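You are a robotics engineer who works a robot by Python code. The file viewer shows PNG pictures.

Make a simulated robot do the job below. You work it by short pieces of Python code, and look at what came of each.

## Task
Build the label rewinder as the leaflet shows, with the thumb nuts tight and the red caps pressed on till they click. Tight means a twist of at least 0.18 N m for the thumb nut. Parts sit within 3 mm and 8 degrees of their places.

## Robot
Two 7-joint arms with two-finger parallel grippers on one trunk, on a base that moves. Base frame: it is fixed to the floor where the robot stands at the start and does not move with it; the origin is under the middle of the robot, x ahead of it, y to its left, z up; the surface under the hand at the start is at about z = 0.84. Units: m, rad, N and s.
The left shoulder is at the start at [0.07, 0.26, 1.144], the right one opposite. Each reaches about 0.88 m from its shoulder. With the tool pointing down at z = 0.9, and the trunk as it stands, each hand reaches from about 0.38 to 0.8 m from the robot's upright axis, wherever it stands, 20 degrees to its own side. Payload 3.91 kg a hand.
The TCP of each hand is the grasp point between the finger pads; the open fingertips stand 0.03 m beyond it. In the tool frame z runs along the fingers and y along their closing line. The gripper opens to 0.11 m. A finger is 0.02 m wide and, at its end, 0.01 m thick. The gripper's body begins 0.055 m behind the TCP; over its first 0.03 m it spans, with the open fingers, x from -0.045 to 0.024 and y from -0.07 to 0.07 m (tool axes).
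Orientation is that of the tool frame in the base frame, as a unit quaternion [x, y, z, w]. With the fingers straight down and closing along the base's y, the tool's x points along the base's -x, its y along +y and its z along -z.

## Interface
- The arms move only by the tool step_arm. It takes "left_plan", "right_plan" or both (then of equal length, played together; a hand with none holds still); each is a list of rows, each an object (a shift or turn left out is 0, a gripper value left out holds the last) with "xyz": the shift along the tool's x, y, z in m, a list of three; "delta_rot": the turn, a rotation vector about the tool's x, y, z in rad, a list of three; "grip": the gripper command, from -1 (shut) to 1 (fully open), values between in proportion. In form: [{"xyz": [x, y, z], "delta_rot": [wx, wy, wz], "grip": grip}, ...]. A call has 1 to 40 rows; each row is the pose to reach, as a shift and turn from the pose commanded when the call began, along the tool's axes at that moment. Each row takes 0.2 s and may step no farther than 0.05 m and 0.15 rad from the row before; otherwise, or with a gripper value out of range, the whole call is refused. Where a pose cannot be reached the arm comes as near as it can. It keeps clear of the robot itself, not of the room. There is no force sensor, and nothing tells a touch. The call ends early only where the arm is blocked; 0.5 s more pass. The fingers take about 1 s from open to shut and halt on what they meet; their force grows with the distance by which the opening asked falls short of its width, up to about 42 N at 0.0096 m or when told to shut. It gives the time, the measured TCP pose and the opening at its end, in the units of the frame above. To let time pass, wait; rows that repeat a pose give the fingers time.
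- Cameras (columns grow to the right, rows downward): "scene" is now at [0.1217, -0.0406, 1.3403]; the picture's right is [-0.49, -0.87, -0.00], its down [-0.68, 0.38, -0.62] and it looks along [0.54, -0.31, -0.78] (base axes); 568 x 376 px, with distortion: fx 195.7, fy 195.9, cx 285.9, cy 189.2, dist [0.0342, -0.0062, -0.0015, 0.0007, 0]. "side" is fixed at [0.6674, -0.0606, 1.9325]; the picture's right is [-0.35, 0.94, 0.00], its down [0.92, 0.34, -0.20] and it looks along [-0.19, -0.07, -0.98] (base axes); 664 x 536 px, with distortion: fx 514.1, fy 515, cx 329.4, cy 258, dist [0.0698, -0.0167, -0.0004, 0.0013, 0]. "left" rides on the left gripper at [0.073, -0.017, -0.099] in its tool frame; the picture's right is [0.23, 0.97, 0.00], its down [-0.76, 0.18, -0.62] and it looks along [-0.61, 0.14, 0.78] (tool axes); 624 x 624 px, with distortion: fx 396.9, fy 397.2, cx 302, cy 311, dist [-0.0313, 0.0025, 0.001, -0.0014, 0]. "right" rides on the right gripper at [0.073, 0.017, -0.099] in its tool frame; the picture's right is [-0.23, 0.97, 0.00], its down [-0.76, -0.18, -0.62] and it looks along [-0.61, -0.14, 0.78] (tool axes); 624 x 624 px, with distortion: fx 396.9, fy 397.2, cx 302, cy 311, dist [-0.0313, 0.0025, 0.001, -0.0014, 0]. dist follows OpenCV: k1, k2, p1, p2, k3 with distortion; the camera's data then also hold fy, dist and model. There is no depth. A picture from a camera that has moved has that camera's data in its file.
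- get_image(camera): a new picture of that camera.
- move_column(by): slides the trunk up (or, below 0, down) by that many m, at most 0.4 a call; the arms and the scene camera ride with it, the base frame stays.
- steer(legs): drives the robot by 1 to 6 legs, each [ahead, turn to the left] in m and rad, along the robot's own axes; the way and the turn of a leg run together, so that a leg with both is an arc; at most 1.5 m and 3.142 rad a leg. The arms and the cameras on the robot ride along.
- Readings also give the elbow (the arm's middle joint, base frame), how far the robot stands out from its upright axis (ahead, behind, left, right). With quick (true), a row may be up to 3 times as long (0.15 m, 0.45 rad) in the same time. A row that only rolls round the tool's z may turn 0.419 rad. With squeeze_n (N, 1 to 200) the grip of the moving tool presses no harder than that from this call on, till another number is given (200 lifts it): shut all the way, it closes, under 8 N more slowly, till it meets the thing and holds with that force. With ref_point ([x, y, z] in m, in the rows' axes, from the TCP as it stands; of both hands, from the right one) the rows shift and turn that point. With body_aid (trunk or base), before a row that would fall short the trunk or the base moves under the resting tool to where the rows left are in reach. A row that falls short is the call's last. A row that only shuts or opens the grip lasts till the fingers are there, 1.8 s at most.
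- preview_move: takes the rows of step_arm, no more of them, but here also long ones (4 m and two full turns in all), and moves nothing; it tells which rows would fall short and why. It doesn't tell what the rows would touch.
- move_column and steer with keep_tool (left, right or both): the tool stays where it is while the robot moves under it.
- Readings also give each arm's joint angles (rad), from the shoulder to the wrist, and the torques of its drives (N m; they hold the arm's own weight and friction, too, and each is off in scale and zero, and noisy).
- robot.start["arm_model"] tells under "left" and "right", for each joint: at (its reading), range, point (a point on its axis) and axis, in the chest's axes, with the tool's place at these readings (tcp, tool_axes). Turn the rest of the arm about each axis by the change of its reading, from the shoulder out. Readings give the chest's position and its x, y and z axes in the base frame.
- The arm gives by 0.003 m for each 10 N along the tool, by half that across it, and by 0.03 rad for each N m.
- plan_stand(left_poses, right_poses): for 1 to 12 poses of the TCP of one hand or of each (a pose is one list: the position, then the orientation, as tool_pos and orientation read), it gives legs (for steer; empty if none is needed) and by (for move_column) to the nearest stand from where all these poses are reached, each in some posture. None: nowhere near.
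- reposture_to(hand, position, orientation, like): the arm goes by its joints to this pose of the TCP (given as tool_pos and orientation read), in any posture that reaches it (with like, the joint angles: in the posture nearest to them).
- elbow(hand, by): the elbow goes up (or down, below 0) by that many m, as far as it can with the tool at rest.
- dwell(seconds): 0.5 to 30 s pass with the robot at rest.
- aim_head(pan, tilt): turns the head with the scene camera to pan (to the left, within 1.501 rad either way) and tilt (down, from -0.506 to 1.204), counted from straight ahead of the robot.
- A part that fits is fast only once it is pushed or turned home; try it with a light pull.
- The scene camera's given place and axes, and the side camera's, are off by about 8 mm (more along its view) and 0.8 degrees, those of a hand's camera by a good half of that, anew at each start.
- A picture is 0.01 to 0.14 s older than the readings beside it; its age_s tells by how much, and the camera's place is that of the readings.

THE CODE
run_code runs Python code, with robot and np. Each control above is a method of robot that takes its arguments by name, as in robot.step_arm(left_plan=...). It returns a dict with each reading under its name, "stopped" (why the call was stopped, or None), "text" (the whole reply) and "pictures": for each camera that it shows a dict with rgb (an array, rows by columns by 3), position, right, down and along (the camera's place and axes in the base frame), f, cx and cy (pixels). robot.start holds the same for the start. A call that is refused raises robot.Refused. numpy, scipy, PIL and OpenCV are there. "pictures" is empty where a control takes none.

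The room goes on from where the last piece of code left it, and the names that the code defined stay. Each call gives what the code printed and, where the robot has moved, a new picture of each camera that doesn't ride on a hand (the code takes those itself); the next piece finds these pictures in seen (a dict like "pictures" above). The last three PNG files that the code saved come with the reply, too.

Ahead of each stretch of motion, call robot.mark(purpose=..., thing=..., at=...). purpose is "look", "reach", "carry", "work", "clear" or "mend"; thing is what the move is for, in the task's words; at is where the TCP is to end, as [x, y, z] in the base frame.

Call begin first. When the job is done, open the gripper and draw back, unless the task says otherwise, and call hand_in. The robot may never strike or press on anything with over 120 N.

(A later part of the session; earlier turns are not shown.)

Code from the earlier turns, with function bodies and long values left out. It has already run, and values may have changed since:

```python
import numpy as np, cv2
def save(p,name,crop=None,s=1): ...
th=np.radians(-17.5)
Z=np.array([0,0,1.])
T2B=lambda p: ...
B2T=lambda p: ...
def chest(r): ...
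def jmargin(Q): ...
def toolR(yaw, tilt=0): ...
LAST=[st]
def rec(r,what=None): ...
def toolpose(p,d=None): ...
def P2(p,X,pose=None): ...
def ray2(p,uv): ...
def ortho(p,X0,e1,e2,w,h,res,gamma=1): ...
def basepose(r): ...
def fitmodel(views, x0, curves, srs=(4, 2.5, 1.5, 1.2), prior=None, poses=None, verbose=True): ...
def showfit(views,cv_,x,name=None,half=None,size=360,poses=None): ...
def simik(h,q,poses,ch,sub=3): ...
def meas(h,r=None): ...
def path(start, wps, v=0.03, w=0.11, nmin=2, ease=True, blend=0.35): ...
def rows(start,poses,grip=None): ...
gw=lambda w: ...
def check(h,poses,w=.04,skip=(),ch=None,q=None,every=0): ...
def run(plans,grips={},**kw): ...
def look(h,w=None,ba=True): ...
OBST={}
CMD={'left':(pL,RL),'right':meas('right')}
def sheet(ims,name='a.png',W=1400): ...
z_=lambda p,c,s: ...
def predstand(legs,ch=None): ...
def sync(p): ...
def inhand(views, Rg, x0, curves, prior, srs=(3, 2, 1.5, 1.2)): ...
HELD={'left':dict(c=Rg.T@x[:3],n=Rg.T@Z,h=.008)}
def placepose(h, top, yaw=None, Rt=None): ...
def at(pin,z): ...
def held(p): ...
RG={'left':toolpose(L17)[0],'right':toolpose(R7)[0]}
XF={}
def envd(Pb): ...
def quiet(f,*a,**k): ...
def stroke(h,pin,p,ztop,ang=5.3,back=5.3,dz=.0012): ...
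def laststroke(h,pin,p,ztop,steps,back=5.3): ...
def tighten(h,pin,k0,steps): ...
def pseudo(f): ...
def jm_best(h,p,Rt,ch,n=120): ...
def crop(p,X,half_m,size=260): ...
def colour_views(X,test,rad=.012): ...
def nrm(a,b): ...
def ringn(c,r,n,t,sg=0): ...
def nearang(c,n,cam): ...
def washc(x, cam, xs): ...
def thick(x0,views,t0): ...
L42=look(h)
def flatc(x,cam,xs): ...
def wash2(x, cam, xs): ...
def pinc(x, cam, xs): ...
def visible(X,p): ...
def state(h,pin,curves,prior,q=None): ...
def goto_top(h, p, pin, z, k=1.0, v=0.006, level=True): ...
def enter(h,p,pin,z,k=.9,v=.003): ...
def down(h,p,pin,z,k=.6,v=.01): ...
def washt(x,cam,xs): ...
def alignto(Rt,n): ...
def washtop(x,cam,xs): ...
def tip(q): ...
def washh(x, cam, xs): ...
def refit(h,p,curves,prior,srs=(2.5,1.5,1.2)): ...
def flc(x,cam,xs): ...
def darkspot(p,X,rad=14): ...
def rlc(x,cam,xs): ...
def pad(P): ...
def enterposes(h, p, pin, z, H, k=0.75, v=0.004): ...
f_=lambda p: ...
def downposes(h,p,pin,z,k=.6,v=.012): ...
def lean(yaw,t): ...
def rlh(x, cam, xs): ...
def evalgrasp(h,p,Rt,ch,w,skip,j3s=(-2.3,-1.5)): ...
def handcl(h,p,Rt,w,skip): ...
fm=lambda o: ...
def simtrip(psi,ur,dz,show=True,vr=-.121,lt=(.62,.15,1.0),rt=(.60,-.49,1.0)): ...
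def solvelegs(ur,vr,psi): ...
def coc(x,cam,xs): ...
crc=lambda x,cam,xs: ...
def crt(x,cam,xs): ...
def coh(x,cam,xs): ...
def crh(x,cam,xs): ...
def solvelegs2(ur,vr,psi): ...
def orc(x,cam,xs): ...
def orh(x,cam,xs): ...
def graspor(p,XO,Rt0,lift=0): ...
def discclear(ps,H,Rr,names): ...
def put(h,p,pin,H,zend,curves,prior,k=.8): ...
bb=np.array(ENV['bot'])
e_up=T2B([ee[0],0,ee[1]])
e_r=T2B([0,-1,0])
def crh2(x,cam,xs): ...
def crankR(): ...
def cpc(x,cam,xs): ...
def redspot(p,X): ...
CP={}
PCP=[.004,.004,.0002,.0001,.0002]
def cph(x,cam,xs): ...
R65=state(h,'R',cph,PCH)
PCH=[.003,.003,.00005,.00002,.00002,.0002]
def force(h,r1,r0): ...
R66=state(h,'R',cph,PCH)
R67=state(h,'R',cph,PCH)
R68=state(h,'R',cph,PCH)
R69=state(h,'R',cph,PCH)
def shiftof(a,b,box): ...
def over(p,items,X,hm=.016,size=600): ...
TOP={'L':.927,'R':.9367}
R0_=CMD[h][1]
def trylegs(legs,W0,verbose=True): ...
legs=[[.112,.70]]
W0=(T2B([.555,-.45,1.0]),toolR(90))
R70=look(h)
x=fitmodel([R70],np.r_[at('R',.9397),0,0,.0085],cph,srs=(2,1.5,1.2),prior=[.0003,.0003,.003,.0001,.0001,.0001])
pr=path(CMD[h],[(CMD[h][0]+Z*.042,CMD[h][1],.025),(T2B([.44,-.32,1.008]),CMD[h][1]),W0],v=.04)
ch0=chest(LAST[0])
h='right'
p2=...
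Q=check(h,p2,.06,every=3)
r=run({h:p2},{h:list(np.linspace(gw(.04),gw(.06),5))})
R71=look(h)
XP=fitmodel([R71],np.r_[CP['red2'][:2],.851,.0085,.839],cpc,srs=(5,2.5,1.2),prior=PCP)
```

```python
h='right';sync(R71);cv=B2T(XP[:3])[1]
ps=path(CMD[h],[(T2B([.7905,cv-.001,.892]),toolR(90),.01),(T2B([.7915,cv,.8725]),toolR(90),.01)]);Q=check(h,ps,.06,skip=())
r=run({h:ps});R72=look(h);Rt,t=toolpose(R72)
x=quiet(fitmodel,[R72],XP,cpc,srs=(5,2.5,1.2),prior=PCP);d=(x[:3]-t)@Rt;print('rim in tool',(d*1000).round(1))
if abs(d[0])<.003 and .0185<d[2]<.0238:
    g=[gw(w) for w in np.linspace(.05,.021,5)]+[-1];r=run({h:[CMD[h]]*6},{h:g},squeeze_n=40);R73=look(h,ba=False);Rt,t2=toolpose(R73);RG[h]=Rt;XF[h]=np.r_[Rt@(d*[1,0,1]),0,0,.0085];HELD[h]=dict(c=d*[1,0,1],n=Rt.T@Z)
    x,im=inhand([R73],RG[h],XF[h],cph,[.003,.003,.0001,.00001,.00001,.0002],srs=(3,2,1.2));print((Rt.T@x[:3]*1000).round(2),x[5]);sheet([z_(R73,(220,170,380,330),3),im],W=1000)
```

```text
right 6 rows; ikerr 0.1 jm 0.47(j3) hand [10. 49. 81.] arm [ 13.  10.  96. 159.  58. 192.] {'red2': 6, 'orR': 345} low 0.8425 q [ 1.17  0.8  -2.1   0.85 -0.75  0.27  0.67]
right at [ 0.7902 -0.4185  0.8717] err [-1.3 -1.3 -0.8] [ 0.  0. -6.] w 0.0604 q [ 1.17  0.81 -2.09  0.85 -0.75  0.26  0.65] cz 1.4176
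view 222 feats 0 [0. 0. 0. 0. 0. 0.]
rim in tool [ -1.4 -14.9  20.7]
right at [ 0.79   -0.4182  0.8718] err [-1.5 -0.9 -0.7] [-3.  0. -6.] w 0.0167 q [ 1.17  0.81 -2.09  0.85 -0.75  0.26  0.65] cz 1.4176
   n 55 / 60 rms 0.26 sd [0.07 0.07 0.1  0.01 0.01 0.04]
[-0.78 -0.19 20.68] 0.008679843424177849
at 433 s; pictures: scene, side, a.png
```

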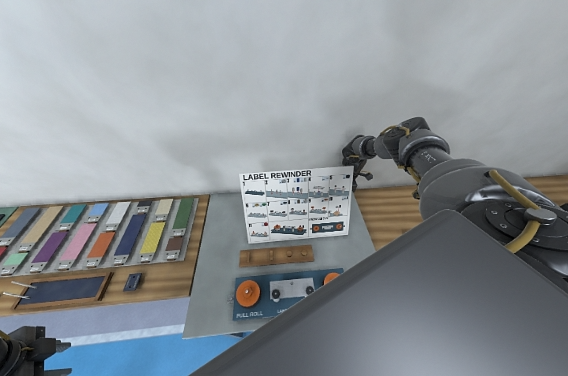

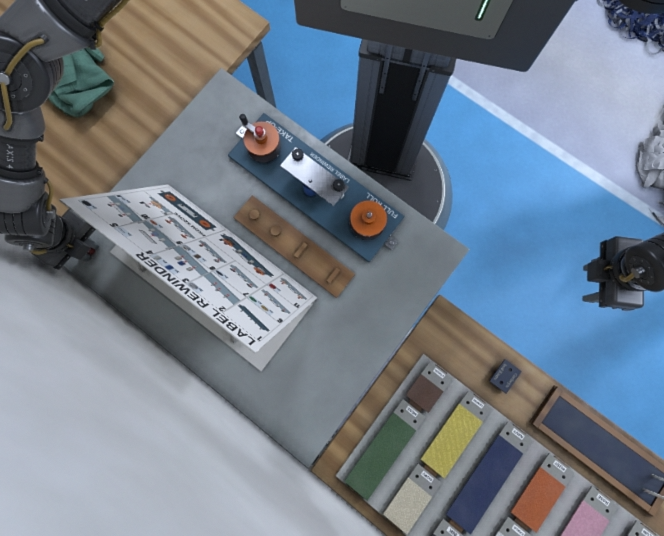

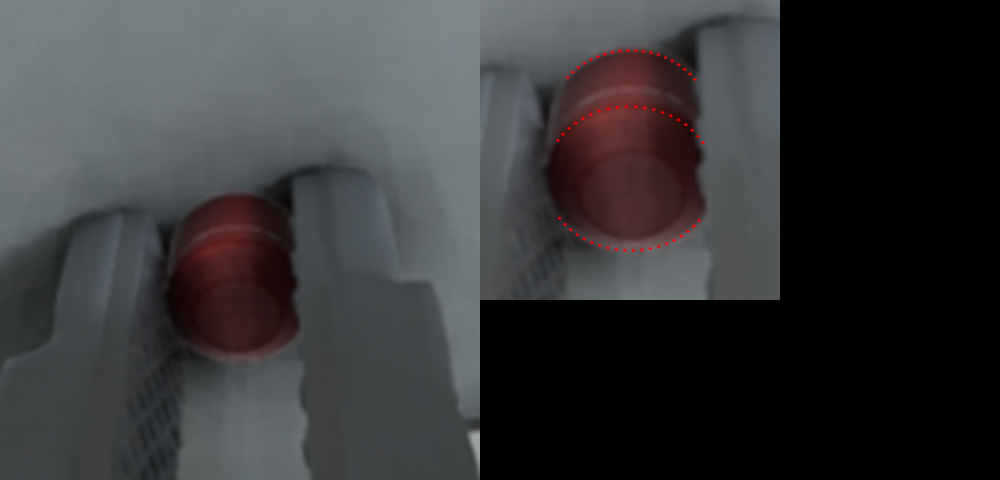

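```python
h='right';HELD[h]['c']=np.array([-.00085,-.0001,.0207]);XF[h]=np.r_[RG[h]@HELD[h]['c'],0,0,.0086];OBST.pop('red2');OBST['pinL']=(*B2T(at('L',0))[:2],.005,.927)
e=placepose(h,at('L',TOP['L']+.012+.006),Rt=toolR(105))
p3=path(CMD[h],[(T2B([.787,-.427,.905]),toolR(90),.02),(T2B([.75,-.478,.95]),toolR(90),.035),(T2B([.61,-.46,.98]),toolR(90)),(T2B([.565,-.26,.995]),toolR(93)),(T2B([.485,-.075,.995]),toolR(100)),(e[0]+T2B([.014,-.009,.018]),e[1],.035),(*e,.012)],v=.045)
Q=check(h,p3,.018,skip=('pinL',));print(discclear(p3,.012,.0085,('pinL','nutC','handle')));check(h,path(p3[-1],[(e[0]-Z*.016,e[1],.01)]),.034,q=Q[-1],skip=('pinL',))
print(robot.preview_move(right_plan=rows(CMD[h],p3,None))['text'][:300])
```

```text
right 24 rows; ikerr 0.1 jm 0.16(j5) hand [11. 26. 40.] arm [ 14.  16.  99. 119.  65. 114.] {'orLh': 21, 'orL': 35} low 0.8500 q [ 1.27 -0.11 -1.99  1.9  -1.3  -0.4   2.18]
{'pinL': 6, 'nutC': 58, 'handle': 176}
right 2 rows; ikerr 0.0 jm 0.18(j5) hand [420. 182. 192.] arm [292. 204. 203. 166. 135. 112.] {'orLh': 5, 'orL': 19} low 0.9196 q [ 1.24 -0.11 -2.01  1.86 -1.27 -0.42  2.14]
every row is in reach
at 433 s; pictures: scene, side
```

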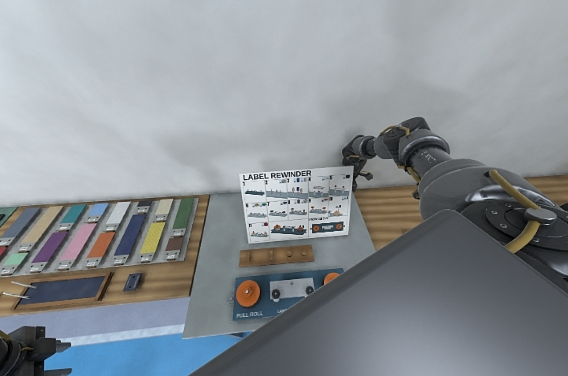

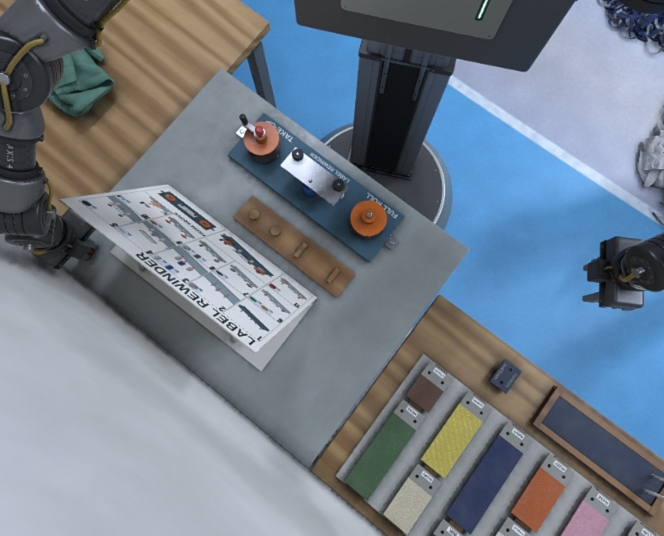

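```python
h='right'
robot.mark(purpose='carry',thing='second red cap',at=(e[0]-Z*.015).tolist())
r=run({h:p3});R74=state(h,'L',cph,PCH);sheet([R74['rgb'][:430],R74['im']],W=1000)
```

```text
right at [0.375  0.0152 0.9658] err [-1.7 -3.9  0.1] [-0.  3.  2.] w 0.0167 q [ 1.31 -0.13 -2.04  1.92 -1.24 -0.38  2.21] cz 1.4154
view 224 feats 9 [-0.  -0.1 -0.   0.4 -0.1  0.1]
top z 0.9449 off [-1.27 -2.88] axis [-1.  3.] slip [ 0.1  0.1 -0. ] tq [19.81, -1.41, 7.87, 2.93]
at 438 s; pictures: scene, side, a.png
```

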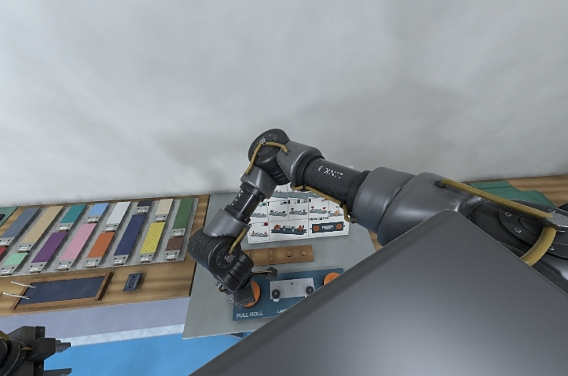

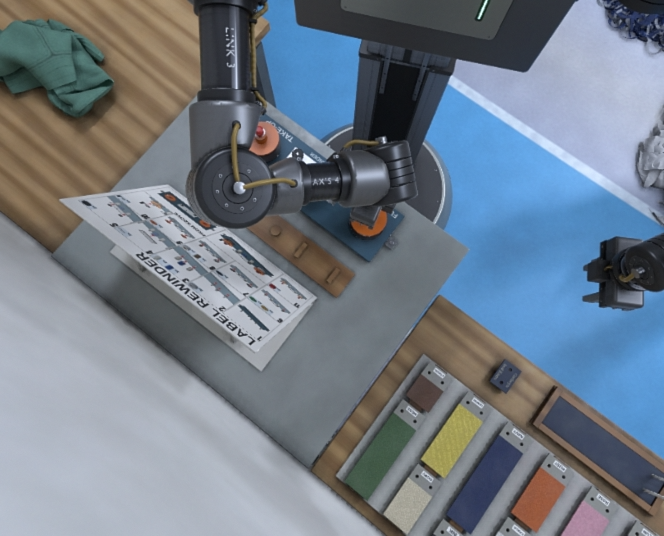

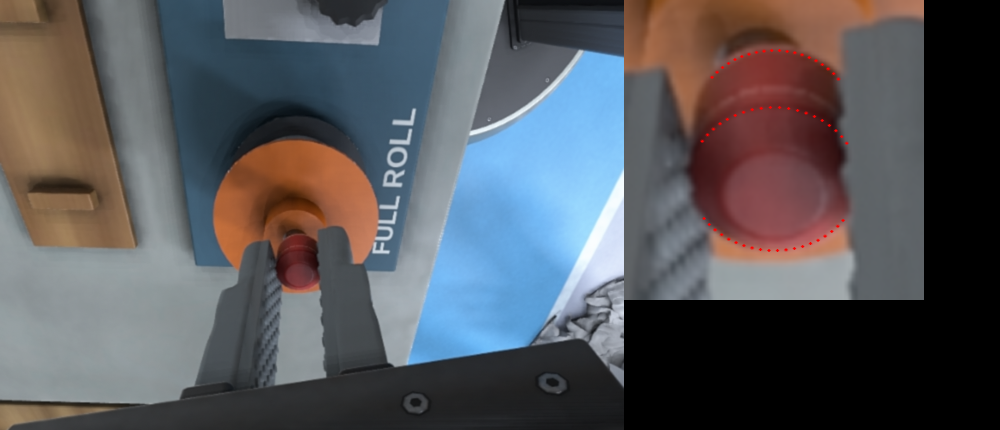

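```python
h='right'
goto_top(h,R74,'L',TOP['L']+.012+.0018,k=.85,v=.005);R75=state(h,'L',cph,PCH);r0=LAST[0]
if np.linalg.norm(R75['off'])<.0016:
    r=run({h:enterposes(h,R75,'L',TOP['L']+.012-.0045,.012,k=.75,v=.003)});R76=state(h,'L',cph,PCH);print('depth on pin %.1f'%((TOP['L']+.012-R76['z'])*1000),force(h,r,r0));sheet([R76['rgb'][:430],R76['im']],W=1000)
```

```text
right at [0.3764 0.0192 0.9619] err [-0.1  0.5  0.4] [ 1. -2. -2.] w 0.0167 q [ 1.31 -0.13 -2.05  1.9  -1.22 -0.39  2.19] cz 1.4174
view 225 feats 8 [-0.  -0.   0.   0.1 -0.   0.1]
top z 0.9414 off [0.1  1.32] axis [-1. -5.] slip [ 0.1  0.1 -0. ] tq [19.57, -1.63, 8.01, 2.26]
right at [0.3772 0.0184 0.9548] err [ 0.6 -0.8 -0.4] [-1.  3. -1.] w 0.0167 q [ 1.3  -0.13 -2.07  1.89 -1.21 -0.4   2.17] cz 1.4174
view 226 feats 8 [-0.1  0.   0.  -0.1 -0.5  0. ]
top z 0.9335 off [0.03 0.01] axis [-0. -6.] slip [0.1 0.1 0. ] tq [19.69, -1.52, 7.79, 2.55]
depth on pin 5.5 [ 0.   0.9 -1. ]
at 441 s; pictures: scene, side, a.png
```

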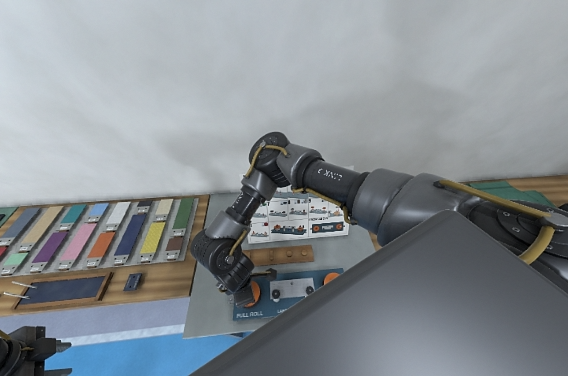

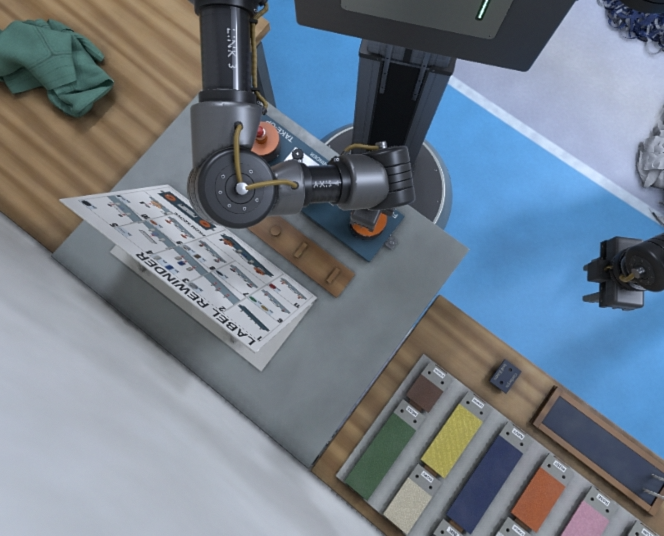

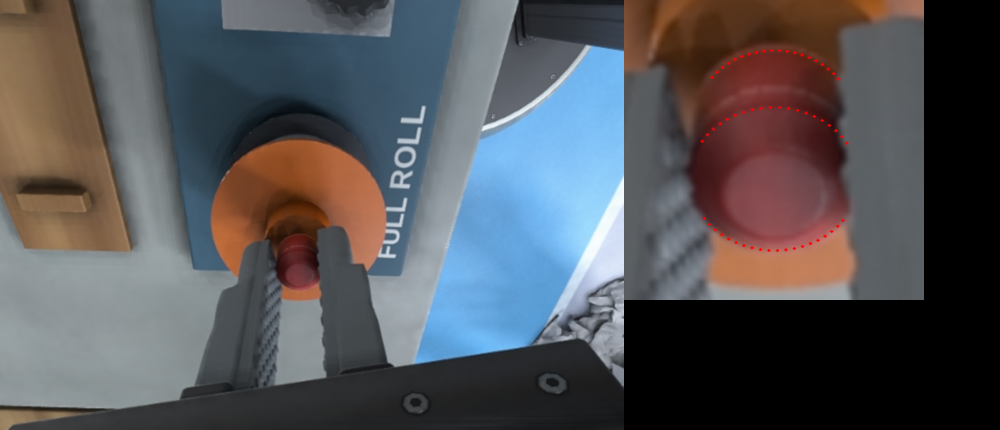

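```python
h='right';sync(R76);p0,R0_=CMD[h];r0=LAST[0]
robot.mark(purpose='work',thing='second red cap',at=(p0-Z*.004).tolist())
r=run({h:path(CMD[h],[(p0-Z*.014,R0_,.003)],ease=False)});R77=state(h,'L',cph,PCH);print('depth on pin %.1f'%((TOP['L']+.012-R77['z'])*1000),force(h,r,r0))
print('cap',shiftof(R76,R77,(284,232,312,295)),'hub',shiftof(R76,R77,(262,190,332,228)));sheet([z_(R76,(200,100,400,330),2.5),z_(R77,(200,100,400,330),2.5)],W=1000)
```

```text
right at [0.3767 0.0191 0.9507] err [ 0.   0.1 10.5] [ 5.  1. -5.] w 0.017 q [ 1.29 -0.13 -2.07  1.87 -1.2  -0.41  2.16] cz 1.4174
view 227 feats 7 [-0.   0.1  0.  -0.6 -0.2  0.1]
top z 0.9302 off [-0.1  -0.03] axis [-4. -7.] slip [-0.2 -0.  -0. ] tq [11.77, -0.6, 1.81, 0.69]
depth on pin 8.8 [ 3.  -0.7 29.7]
cap [-0.24  0.73] hub [-0.12  2.92]
at 442 s; pictures: scene, side, a.png
```

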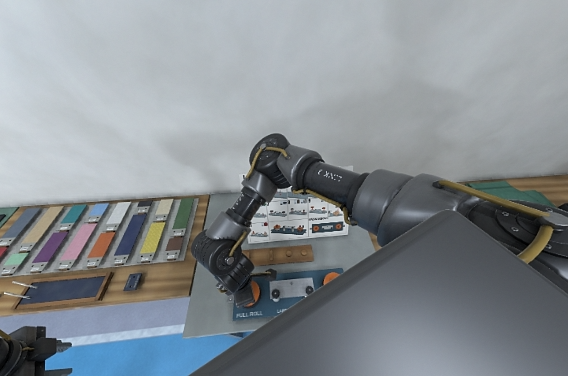

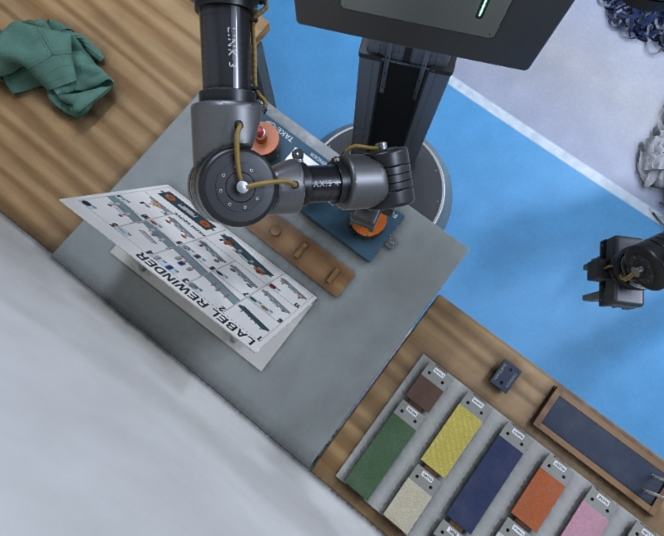

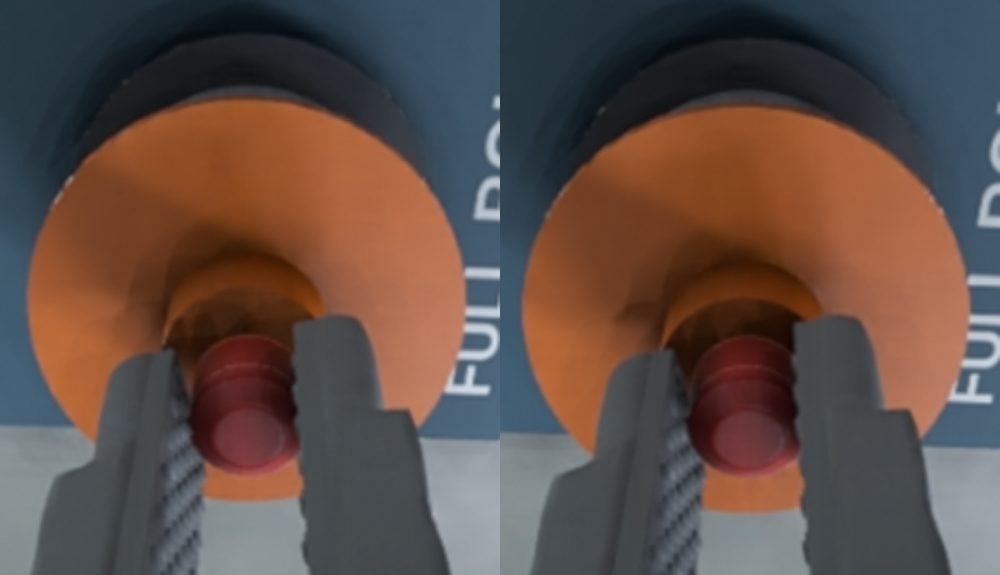

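```python
h='right';p1,R0_=CMD[h];zn=toolpose(R77)[1][2];print(zn-p1[2])
r=run({h:path(CMD[h],[(np.r_[p1[:2],zn-.001],R0_,.005),(np.r_[p1[:2],zn+.0024],R0_,.0015)],ease=False,blend=0)});R78=state(h,'L',cph,PCH);print('hand rose %.1f mm'%((toolpose(R78)[1][2]-zn)*1000),force(h,r,r0))
print('cap',shiftof(R77,R78,(284,232,312,295)),'hub',shiftof(R77,R78,(262,190,332,228)));sheet([z_(R77,(200,100,400,330),2.5),z_(R78,(200,100,400,330),2.5)],W=1000)
```

```text
0.010714729162043968
right at [0.3761 0.0189 0.9553] err [-0.6 -0.1  2. ] [ 1.  2. -2.] w 0.017 q [ 1.3  -0.13 -2.06  1.89 -1.22 -0.4   2.17] cz 1.4173
view 228 feats 8 [-0.1 -0.   0.1  0.2 -0.5 -0.2]
top z 0.9342 off [-0.   -0.35] axis [-1. -4.] slip [-0.3 -0.  -0. ] tq [19.47, -1.0, 7.77, 2.77]
hand rose 4.0 mm [ 0.   0.8 -0.2]
cap [0.07 0.16] hub [-0.25 -2.73]
at 444 s; pictures: scene, side, a.png
```

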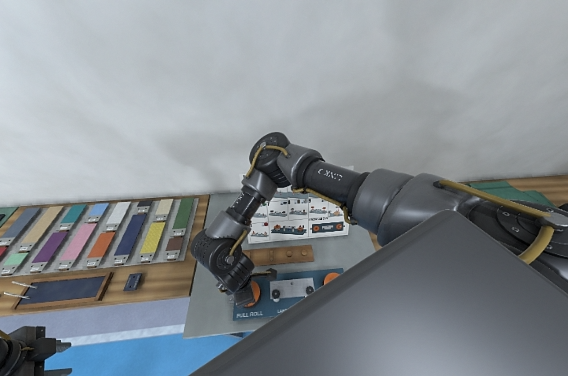

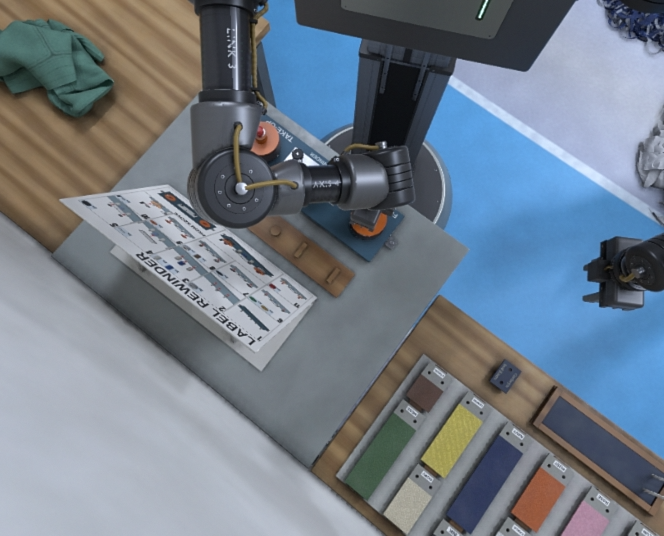

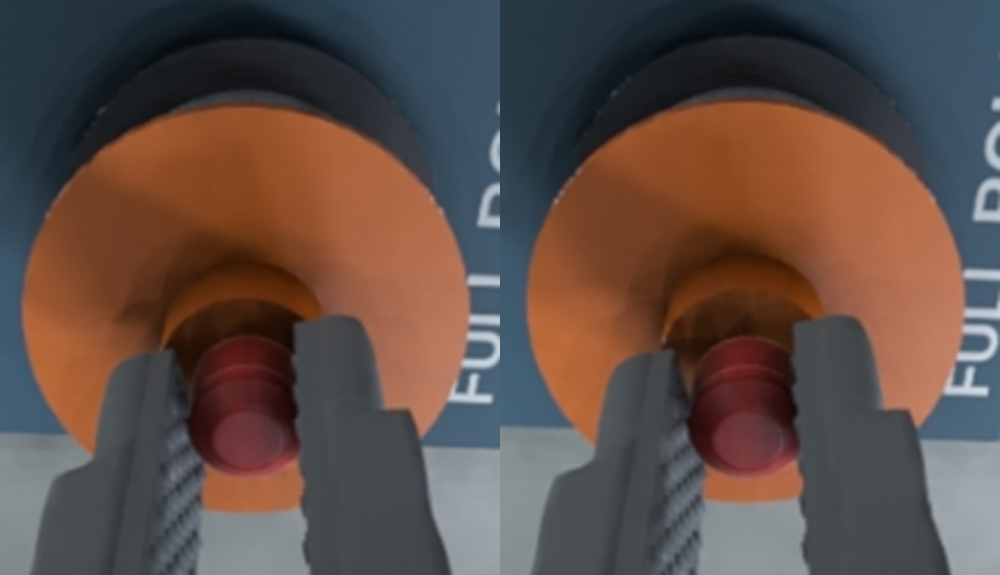

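```python
X1=T2B([bb[0]+.0034,-.19,bb[1]])+e_up*.05+e_r*(228-291.5)*.00012-e_up*(170-250)*.00012
a=ortho(L42,X1,e_r,-e_up,.02,.02,.00002)
for y in range(0,1000,50):cv2.line(a,(0,y),(12,y),(0,0,255),1);cv2.putText(a,str(y),(14,y+4),0,.4,(0,0,255),1)
save(a,'a.png')
print('cap1 pull force vs hover',force('right',R69['r'],R65['r']),'vs entered',force('right',R69['r'],R66['r']),'| after opening vs entered',force('right',R70['r'],R66['r']),'pull vs after opening',force('right',R69['r'],R70['r']))
for p in (R65,R66,R67,R68,R69,R70,R75,R76,R77,R78):print(p['id'],B2T(toolpose(p)[1]).round(4),p['r']['right_joint torques'],p['r']['chest position'][2])
```

```text
cap1 pull force vs hover [ 0.   4.  -4.3] vs entered [-1.   1.8 -7.4] | after opening vs entered [-1.2 -3.  -1.5] pull vs after opening [ 0.2  4.8 -5.9]
215 [ 0.3762 -0.2714  0.9747] [23.68, -0.28, 8.13, 1.46, 0.41, -0.2, -0.06] 1.4137
216 [ 0.3768 -0.2708  0.9638] [22.38, 0.83, 6.51, 1.35, -0.16, 0.01, -0.09] 1.4137
217 [ 0.3767 -0.2703  0.9603] [11.74, 0.16, 0.75, 0.18, 0.65, -0.22, -0.07] 1.4132
218 [ 0.3769 -0.2702  0.9583] [11.81, -0.19, 0.25, 0.31, 0.78, -0.32, -0.03] 1.4129
219 [ 0.377  -0.2704  0.9582] [25.68, 1.27, 7.64, 1.09, -0.71, -0.17, -0.07] 1.4141
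220 [ 0.3767 -0.2711  0.9587] [23.07, -0.8, 8.05, 1.32, 0.28, -0.02, -0.03] 1.4143
225 [0.3768 0.0203 0.9621] [19.57, -1.63, 8.01, 2.26, 0.27, 0.07, -0.09] 1.4174
226 [0.3767 0.019  0.9542] [19.69, -1.52, 7.79, 2.55, 0.28, -0.12, -0.07] 1.4174
227 [0.3765 0.0189 0.9509] [11.77, -0.6, 1.81, 0.69, 1.36, -0.49, -0.13] 1.4174
228 [0.3766 0.0186 0.9549] [19.47, -1.0, 7.77, 2.77, 0.37, -0.17, -0.03] 1.4173
at 444 s; pictures: a.png
```

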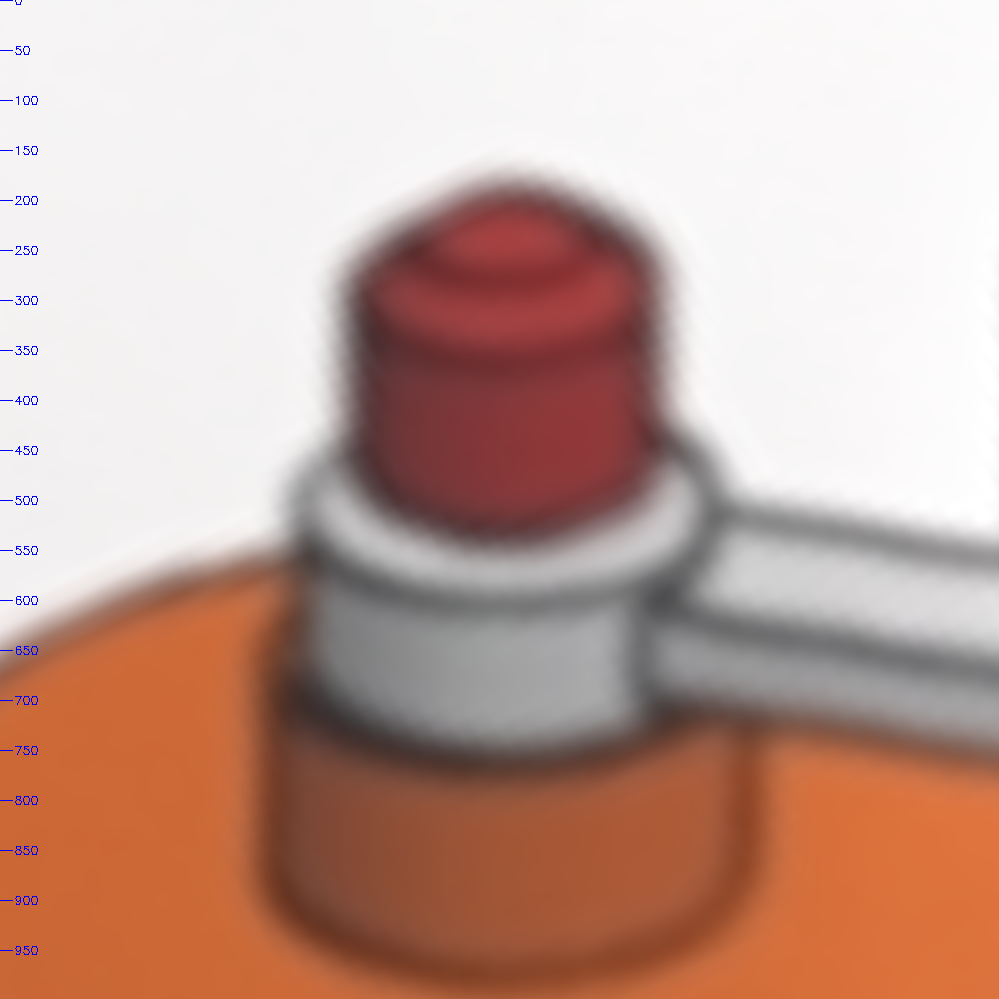

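```python
h='right';HELD[h]['c']=np.array([-.00085,-.0001,.0202]);XF[h][:3]=RG[h]@HELD[h]['c']
sync(R78);p0,R0_=CMD[h];c,n=held(R78)
robot.mark(purpose='mend',thing='second red cap',at=(p0-Z*.004).tolist())
r=run({h:path(CMD[h],[(p0+Z*(TOP['L']+.012+.008-c[2]),R0_,.006)])});R79=state(h,'L',cph,PCH);r0=LAST[0]
r=run({h:enterposes(h,R79,'L',TOP['L']+.012-.005,.012,k=.7,v=.003)});R80=state(h,'L',cph,PCH);print('depth on pin %.1f'%((TOP['L']+.012-R80['z'])*1000),force(h,r,r0));sheet([R80['rgb'][:430],R80['im']],W=1000)
```

```text
right at [0.3762 0.0185 0.9669] err [-0.5 -0.1 -0.3] [-1. -1. -1.] w 0.017 q [ 1.32 -0.13 -2.04  1.92 -1.23 -0.39  2.2 ] cz 1.4173
view 229 feats 8 [-0.1  0.   0.1 -0.1 -0.5 -0.1]
top z 0.9467 off [ 0.58 -0.27] axis [-2. -5.] slip [ 0.1  0.1 -0. ] tq [20.26, -1.65, 8.09, 2.34]
right at [0.3773 0.0189 0.9526] err [ 0.5  0.1 -1.6] [-0.  1. -2.] w 0.017 q [ 1.29 -0.12 -2.06  1.88 -1.22 -0.4   2.17] cz 1.4173
view 230 feats 7 [ 0.   0.1 -0.  -0.2  0.2  0.3]
top z 0.9331 off [0.24 0.27] axis [ 1. -5.] slip [ 0.  0. -0.] tq [18.93, -1.66, 7.29, 2.3]
depth on pin 5.9 [0.9 0.3 3.8]
at 447 s; pictures: scene, side, a.png
```

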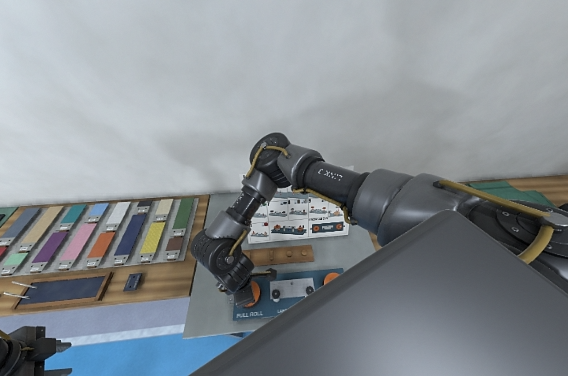

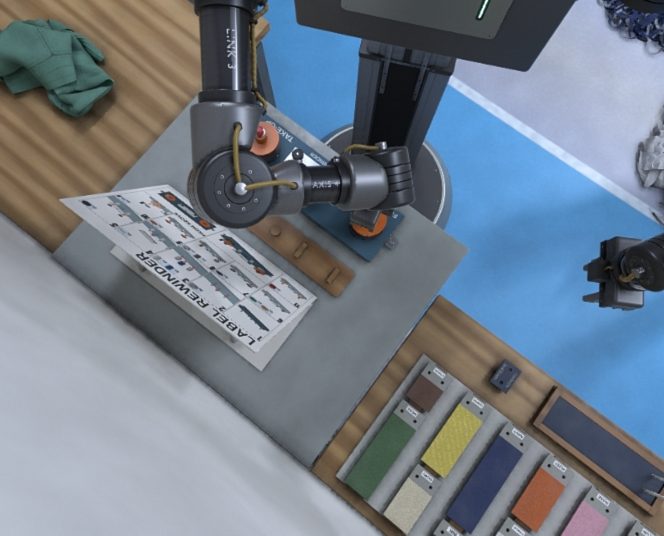

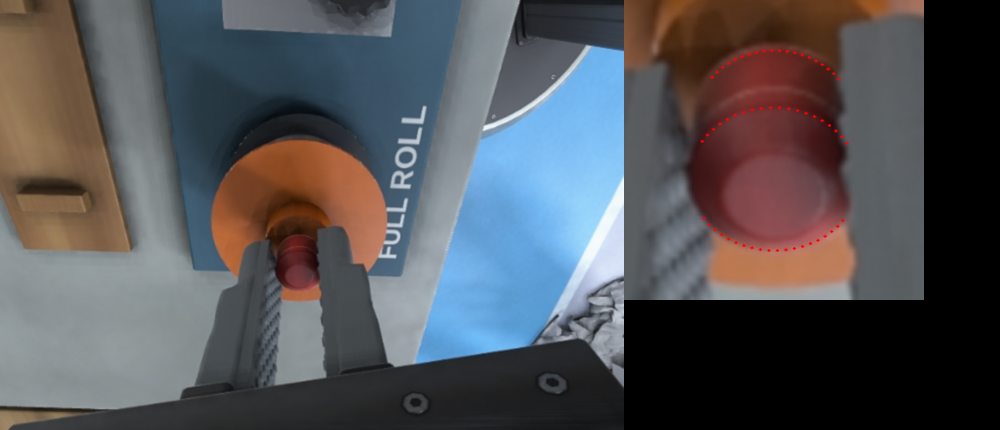

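```python
h='right';sync(R80);p0,R0_=CMD[h];r0=LAST[0]
robot.mark(purpose='work',thing='second red cap',at=(p0-Z*.004).tolist())
r=run({h:path(CMD[h],[(p0-Z*.0162,R0_,.003)],ease=False)});R81=state(h,'L',cph,PCH);print('depth on pin %.1f'%((TOP['L']+.012-R81['z'])*1000),force(h,r,r0))
print('cap',shiftof(R80,R81,(284,232,312,295)),'hub',shiftof(R80,R81,(262,190,332,228)),'| vs first press: cap',shiftof(R77,R81,(284,232,312,295)),'hub',shiftof(R77,R81,(262,190,332,228)));sheet([z_(R77,(200,100,400,330),2.5),z_(R81,(200,100,400,330),2.5)],W=1000)
```

```text
right at [0.3759 0.0187 0.9462] err [-1.  -0.5  9.1] [ 5. -1.  1.] w 0.0169 q [ 1.27 -0.12 -2.07  1.86 -1.21 -0.42  2.15] cz 1.4178
view 231 feats 7 [ 0.   0.  -0.  -0.1  0.1  0.2]
top z 0.9255 off [-0.29  0.59] axis [-3. -8.] slip [-0.1 -0.1 -0. ] tq [10.9, -0.36, 0.92, 0.82]
depth on pin 13.5 [ 3.1  1.2 28.4]
cap [-0.57  5.44] hub [-0.3   5.51] | vs first press: cap [-0.5   5.61] hub [0.01 3.21]
at 449 s; pictures: scene, side, a.png
```

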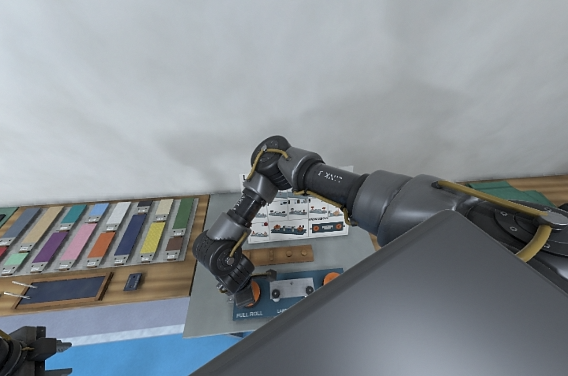

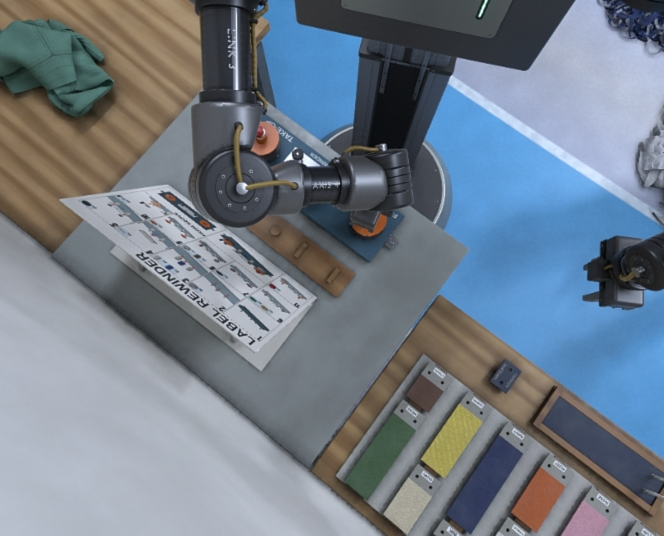

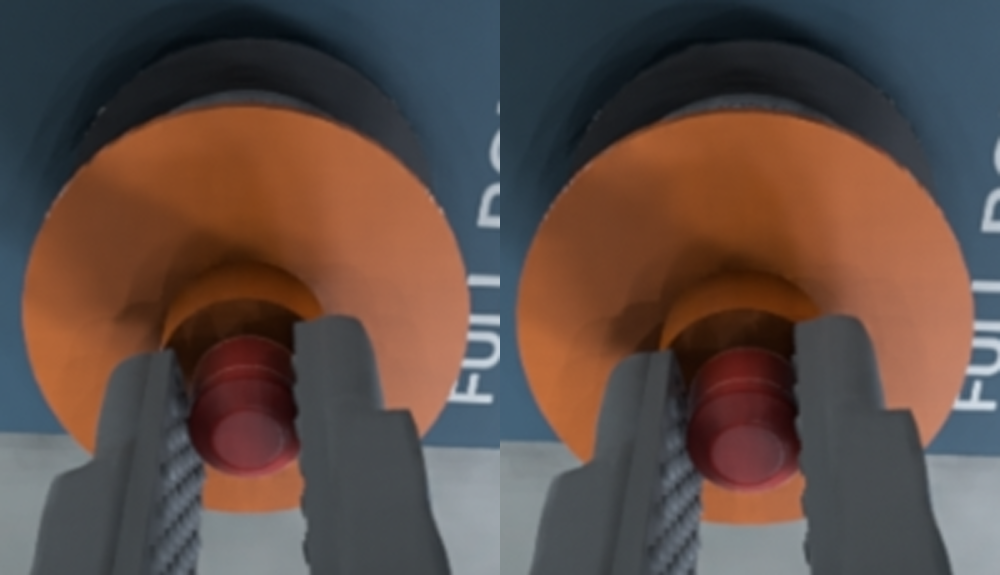

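```python
h='right';p1,R0_=CMD[h];zn=toolpose(R81)[1][2];print(zn-p1[2])
a=(np.r_[p1[:2],zn-.002],R0_);b=(np.r_[p1[:2],zn+.007],R0_)
ps=path(CMD[h],[(*a,.004)],ease=False,blend=0)+[a]*3+path(a,[(*b,.002)],ease=False,blend=0)
r=run({h:ps},{h:-1},squeeze_n=5);R82=look(h);print('hand rose %.1f mm'%((toolpose(R82)[1][2]-zn)*1000),force(h,r,r0))
def capz(p,pin,z0):
    x=quiet(fitmodel,[p],np.r_[at(pin,z0),0,0,.0086],cph,srs=(4,2,1.2),prior=[.0001,.0001,.005,.00002,.00002,.0001]);return x[2]
print('cap',shiftof(R81,R82,(284,232,312,295)),'hub',shiftof(R81,R82,(262,190,332,228)),[round(capz(p,'L',.9305),4) for p in (R77,R81,R82)]);sheet([z_(R81,(200,100,400,330),2.5),z_(R82,(200,100,400,330),2.5)],W=1000)
```

```text
0.008614968754733998
right at [0.3764 0.0179 0.9532] err [-0.5 -1.3  0.5] [-2.  1.  1.] w 0.0174 q [ 1.3  -0.13 -2.07  1.88 -1.2  -0.4   2.17] cz 1.4171
view 232 feats 8 [ 0.  -0.1 -0.   0.5  0.2  0.1]
hand rose 6.8 mm [ 0.3 -0.2 -1. ]
cap [ 0.56 -1.75] hub [-1.64 -4.83] [np.float64(0.9291), np.float64(0.9288), np.float64(0.9309)]
at 451 s; pictures: scene, side, a.png
```

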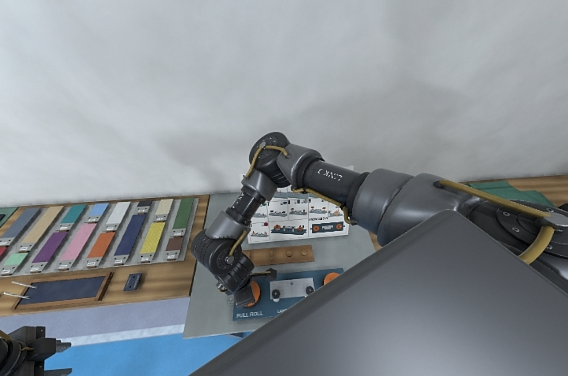

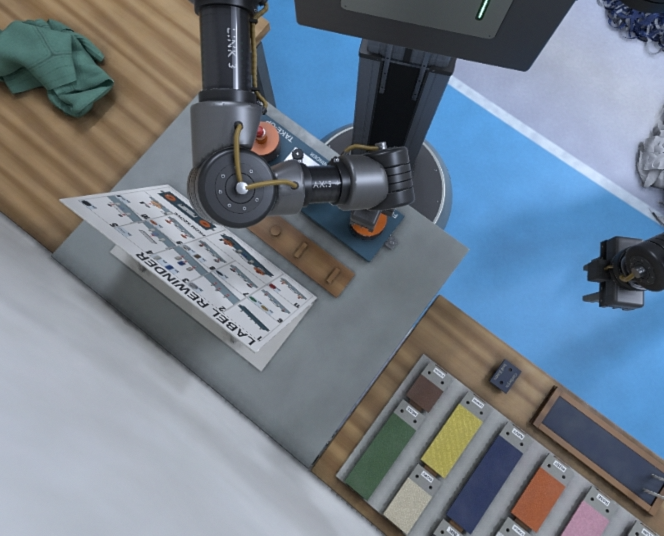

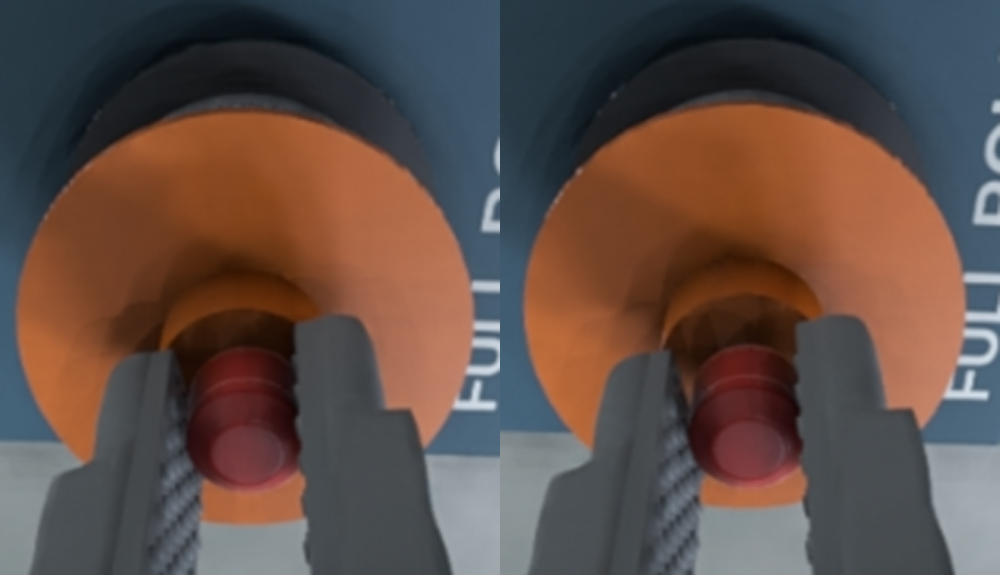

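```python
h='right'
x,im=inhand([R82],RG[h],np.r_[RG[h]@np.array([-.00085,-.0001,.0175]),0,0,.0086],cph,[.0003,.003,.004,.00002,.00002,.00005],srs=(3,2,1.2));c=RG[h].T@x[:3];print(c*1000)
Rt,t=toolpose(R82);print('pin axis in tool',((at('L',t[2]-.0175)-t)@Rt*1000).round(1))
# depth from the pixel, with the cap on the pin's axis
uv=P2(R82,t+Rt@c);o_,d_=ray2(R82,uv);s_=((at('L',0)-o_)[:2]@d_[:2])/(d_[:2]@d_[:2]);Xc=o_+s_*d_;print('rim on axis z',Xc[2],((Xc-t)@Rt*1000).round(1))
for p,z0 in ((R77,.0202),(R81,.0155),(R67,.0206),(R69,.0187)):
    pin='L' if p['id']>222 else 'R';Rt,t=toolpose(p);Rg=toolR(90);x=quiet(inhand,[p],Rg,np.r_[Rg@np.array([-.0008,-.0001,z0]),0,0,.0086],cph,[.002,.002,.0002,.00002,.00002,.0002],srs=(3,2,1.2))[0]
    uv=P2(p,t+Rt@Rg.T@x[:3]);o_,d_=ray2(p,uv);s_=((at(pin,0)-o_)[:2]@d_[:2])/(d_[:2]@d_[:2]);print(p['id'],pin,'rim above tip mm %.1f'%(((o_+s_*d_)[2]-TOP[pin])*1000))
save(im,'a.png')
```

```text
n 52 / 60 rms 0.19 sd [0.16 0.26 0.5  0.02 0.02 0.04]
[ 0.2512  0.1727 16.4524]
pin axis in tool [-1.  -0.1 17.5]
rim on axis z 0.9340216289728445 [-1.  -0.1 18.5]
227 L rim above tip mm 3.5
231 L rim above tip mm 2.3
217 R rim above tip mm 3.4
219 R rim above tip mm 3.4
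at 451 s; pictures: a.png
```

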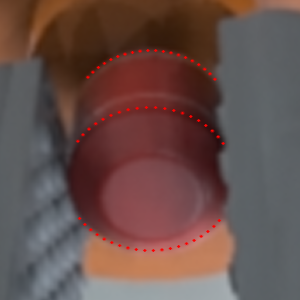

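```python
h='right';robot.mark(purpose='mend',thing='second red cap',at=at('L',.948).tolist())
p0,R0_=CMD[h]
r=run({h:[CMD[h]]},{h:-1},squeeze_n=200);R83=look(h);print('cap',shiftof(R82,R83,(284,232,312,295)),'hub',shiftof(R82,R83,(262,190,332,228)))
r=run({h:path(CMD[h],[(p0+Z*.013,R0_,.006)])});R84=look(h);print('cap',shiftof(R83,R84,(284,232,312,295)))
x,im=inhand([R84],RG[h],np.r_[RG[h]@np.array([-.0008,-.0001,.018]),0,0,.0086],cph,[.002,.002,.0002,.00002,.00002,.0002],srs=(3,2,1.2));c=RG[h].T@x[:3];print(c*1000)
XF[h]=x;HELD[h]['c']=c;R84=state(h,'L',cph,PCH,R84);sheet([z_(R82,(200,100,400,330),2),z_(R83,(200,100,400,330),2),z_(R84,(200,100,400,330),2)],W=1200)
```

```text
right at [0.3767 0.0177 0.9529] err [-0.2 -1.5  0.2] [-2.  4.  1.] w 0.0168 q [ 1.3  -0.13 -2.07  1.88 -1.2  -0.4   2.17] cz 1.417
view 233 feats 8 [ 0.  -0.1 -0.   0.5  0.2  0.1]
cap [-0.02  0.02] hub [0.61 0.54]
right at [0.3769 0.0182 0.9667] err [-0. -1.  1.] [1. 1. 1.] w 0.0168 q [ 1.32 -0.13 -2.05  1.92 -1.23 -0.38  2.2 ] cz 1.417
view 234 feats 8 [ 0.1 -0.1 -0.   0.5  0.4 -0. ]
cap [ 4.33 11.25]
   n 59 / 60 rms 0.21 sd [0.08 0.11 0.2  0.02 0.02 0.03]
[-1.041  -0.0332 17.9348]
top z 0.9489 off [ 0.37 -0.11] axis [ 2. -2.] slip [-0.  0. -0.] tq [19.84, -1.21, 7.85, 2.56]
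at 453 s; pictures: scene, side, a.png
```

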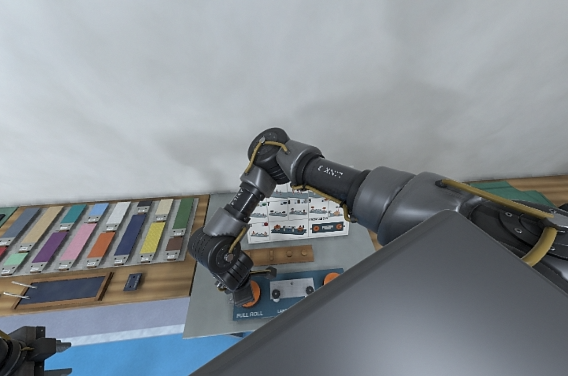

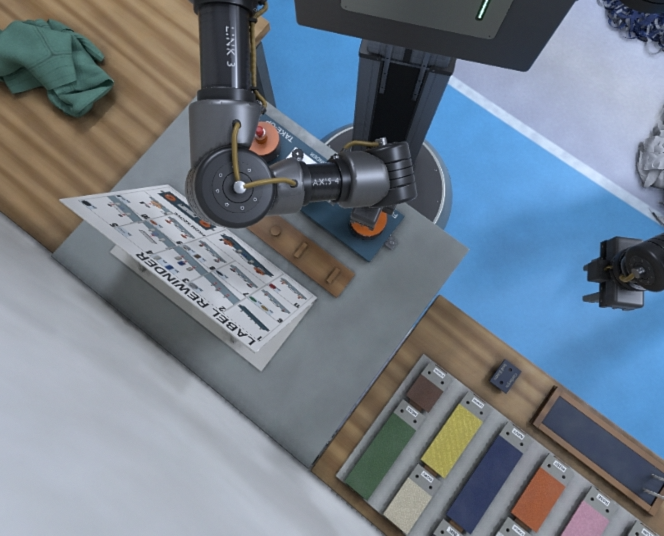

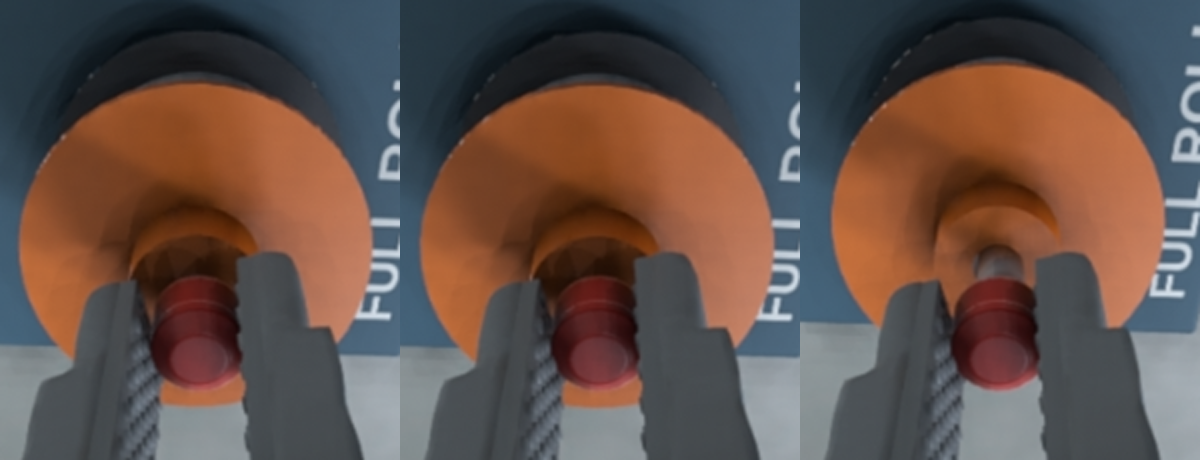

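```python
h='right';r0=LAST[0]
r=run({h:enterposes(h,R84,'L',TOP['L']+.0035-.0005,.012,k=.6,v=.003)});R85=state(h,'L',cph,PCH);print('rim above tip %.1f'%((R85['z']-TOP['L'])*1000),force(h,r,r0))
if R85['z']<TOP['L']+.0055:
    sync(R85);p0,R0_=CMD[h];r=run({h:[CMD[h]]},{h:gw(.026)});R86=look(h)
    up=(np.r_[(p0+R0_@np.array([HELD[h]['c'][0],0,0]))[:2],TOP['L']+.0065+.03+.004],R0_)
    ps=path(CMD[h],[(*up,.009)]);r=run({h:ps+[up]},{h:[gw(.026)]*len(ps)+[-1]});R87=look(h)
    print(B2T(toolpose(R87)[1]-at('L',0)))
    sheet([z_(R85,(200,100,400,330),2),z_(R86,(200,100,400,330),2),z_(R87,(200,100,400,330),2)],W=1200)
```

```text
right at [0.3765 0.0192 0.9491] err [-0.5  0.4  1.2] [ 1. -1. -2.] w 0.0168 q [ 1.29 -0.13 -2.07  1.87 -1.2  -0.4   2.15] cz 1.4171
view 235 feats 7 [-0.   0.1 -0.  -0.2 -0.   0.2]
top z 0.9311 off [-0.31  0.47] axis [ 2. -2.] slip [ 0.4  0.1 -0. ] tq [17.56, -1.05, 6.59, 1.84]
rim above tip 4.1 [ 1.  -1.1  8.7]
right at [0.3762 0.019  0.9465] err [-0.3 -0.3 -2.6] [-0.  1.  1.] w 0.0259 q [ 1.28 -0.13 -2.07  1.87 -1.2  -0.4   2.15] cz 1.4169
view 236 feats 7 [-0.  -0.1  0.   0.6 -0.   0. ]
right at [0.3758 0.0201 0.9661] err [-0.4 -0.2 -1.4] [ 1. -1.  1.] w 0.0 q [ 1.32 -0.13 -2.04  1.91 -1.23 -0.38  2.2 ] cz 1.417
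view 237 feats 8 [-0.   0.1  0.  -0.3 -0.   0. ]
[-0.0005  0.0007  0.9665]
at 457 s; pictures: scene, side, a.png
```

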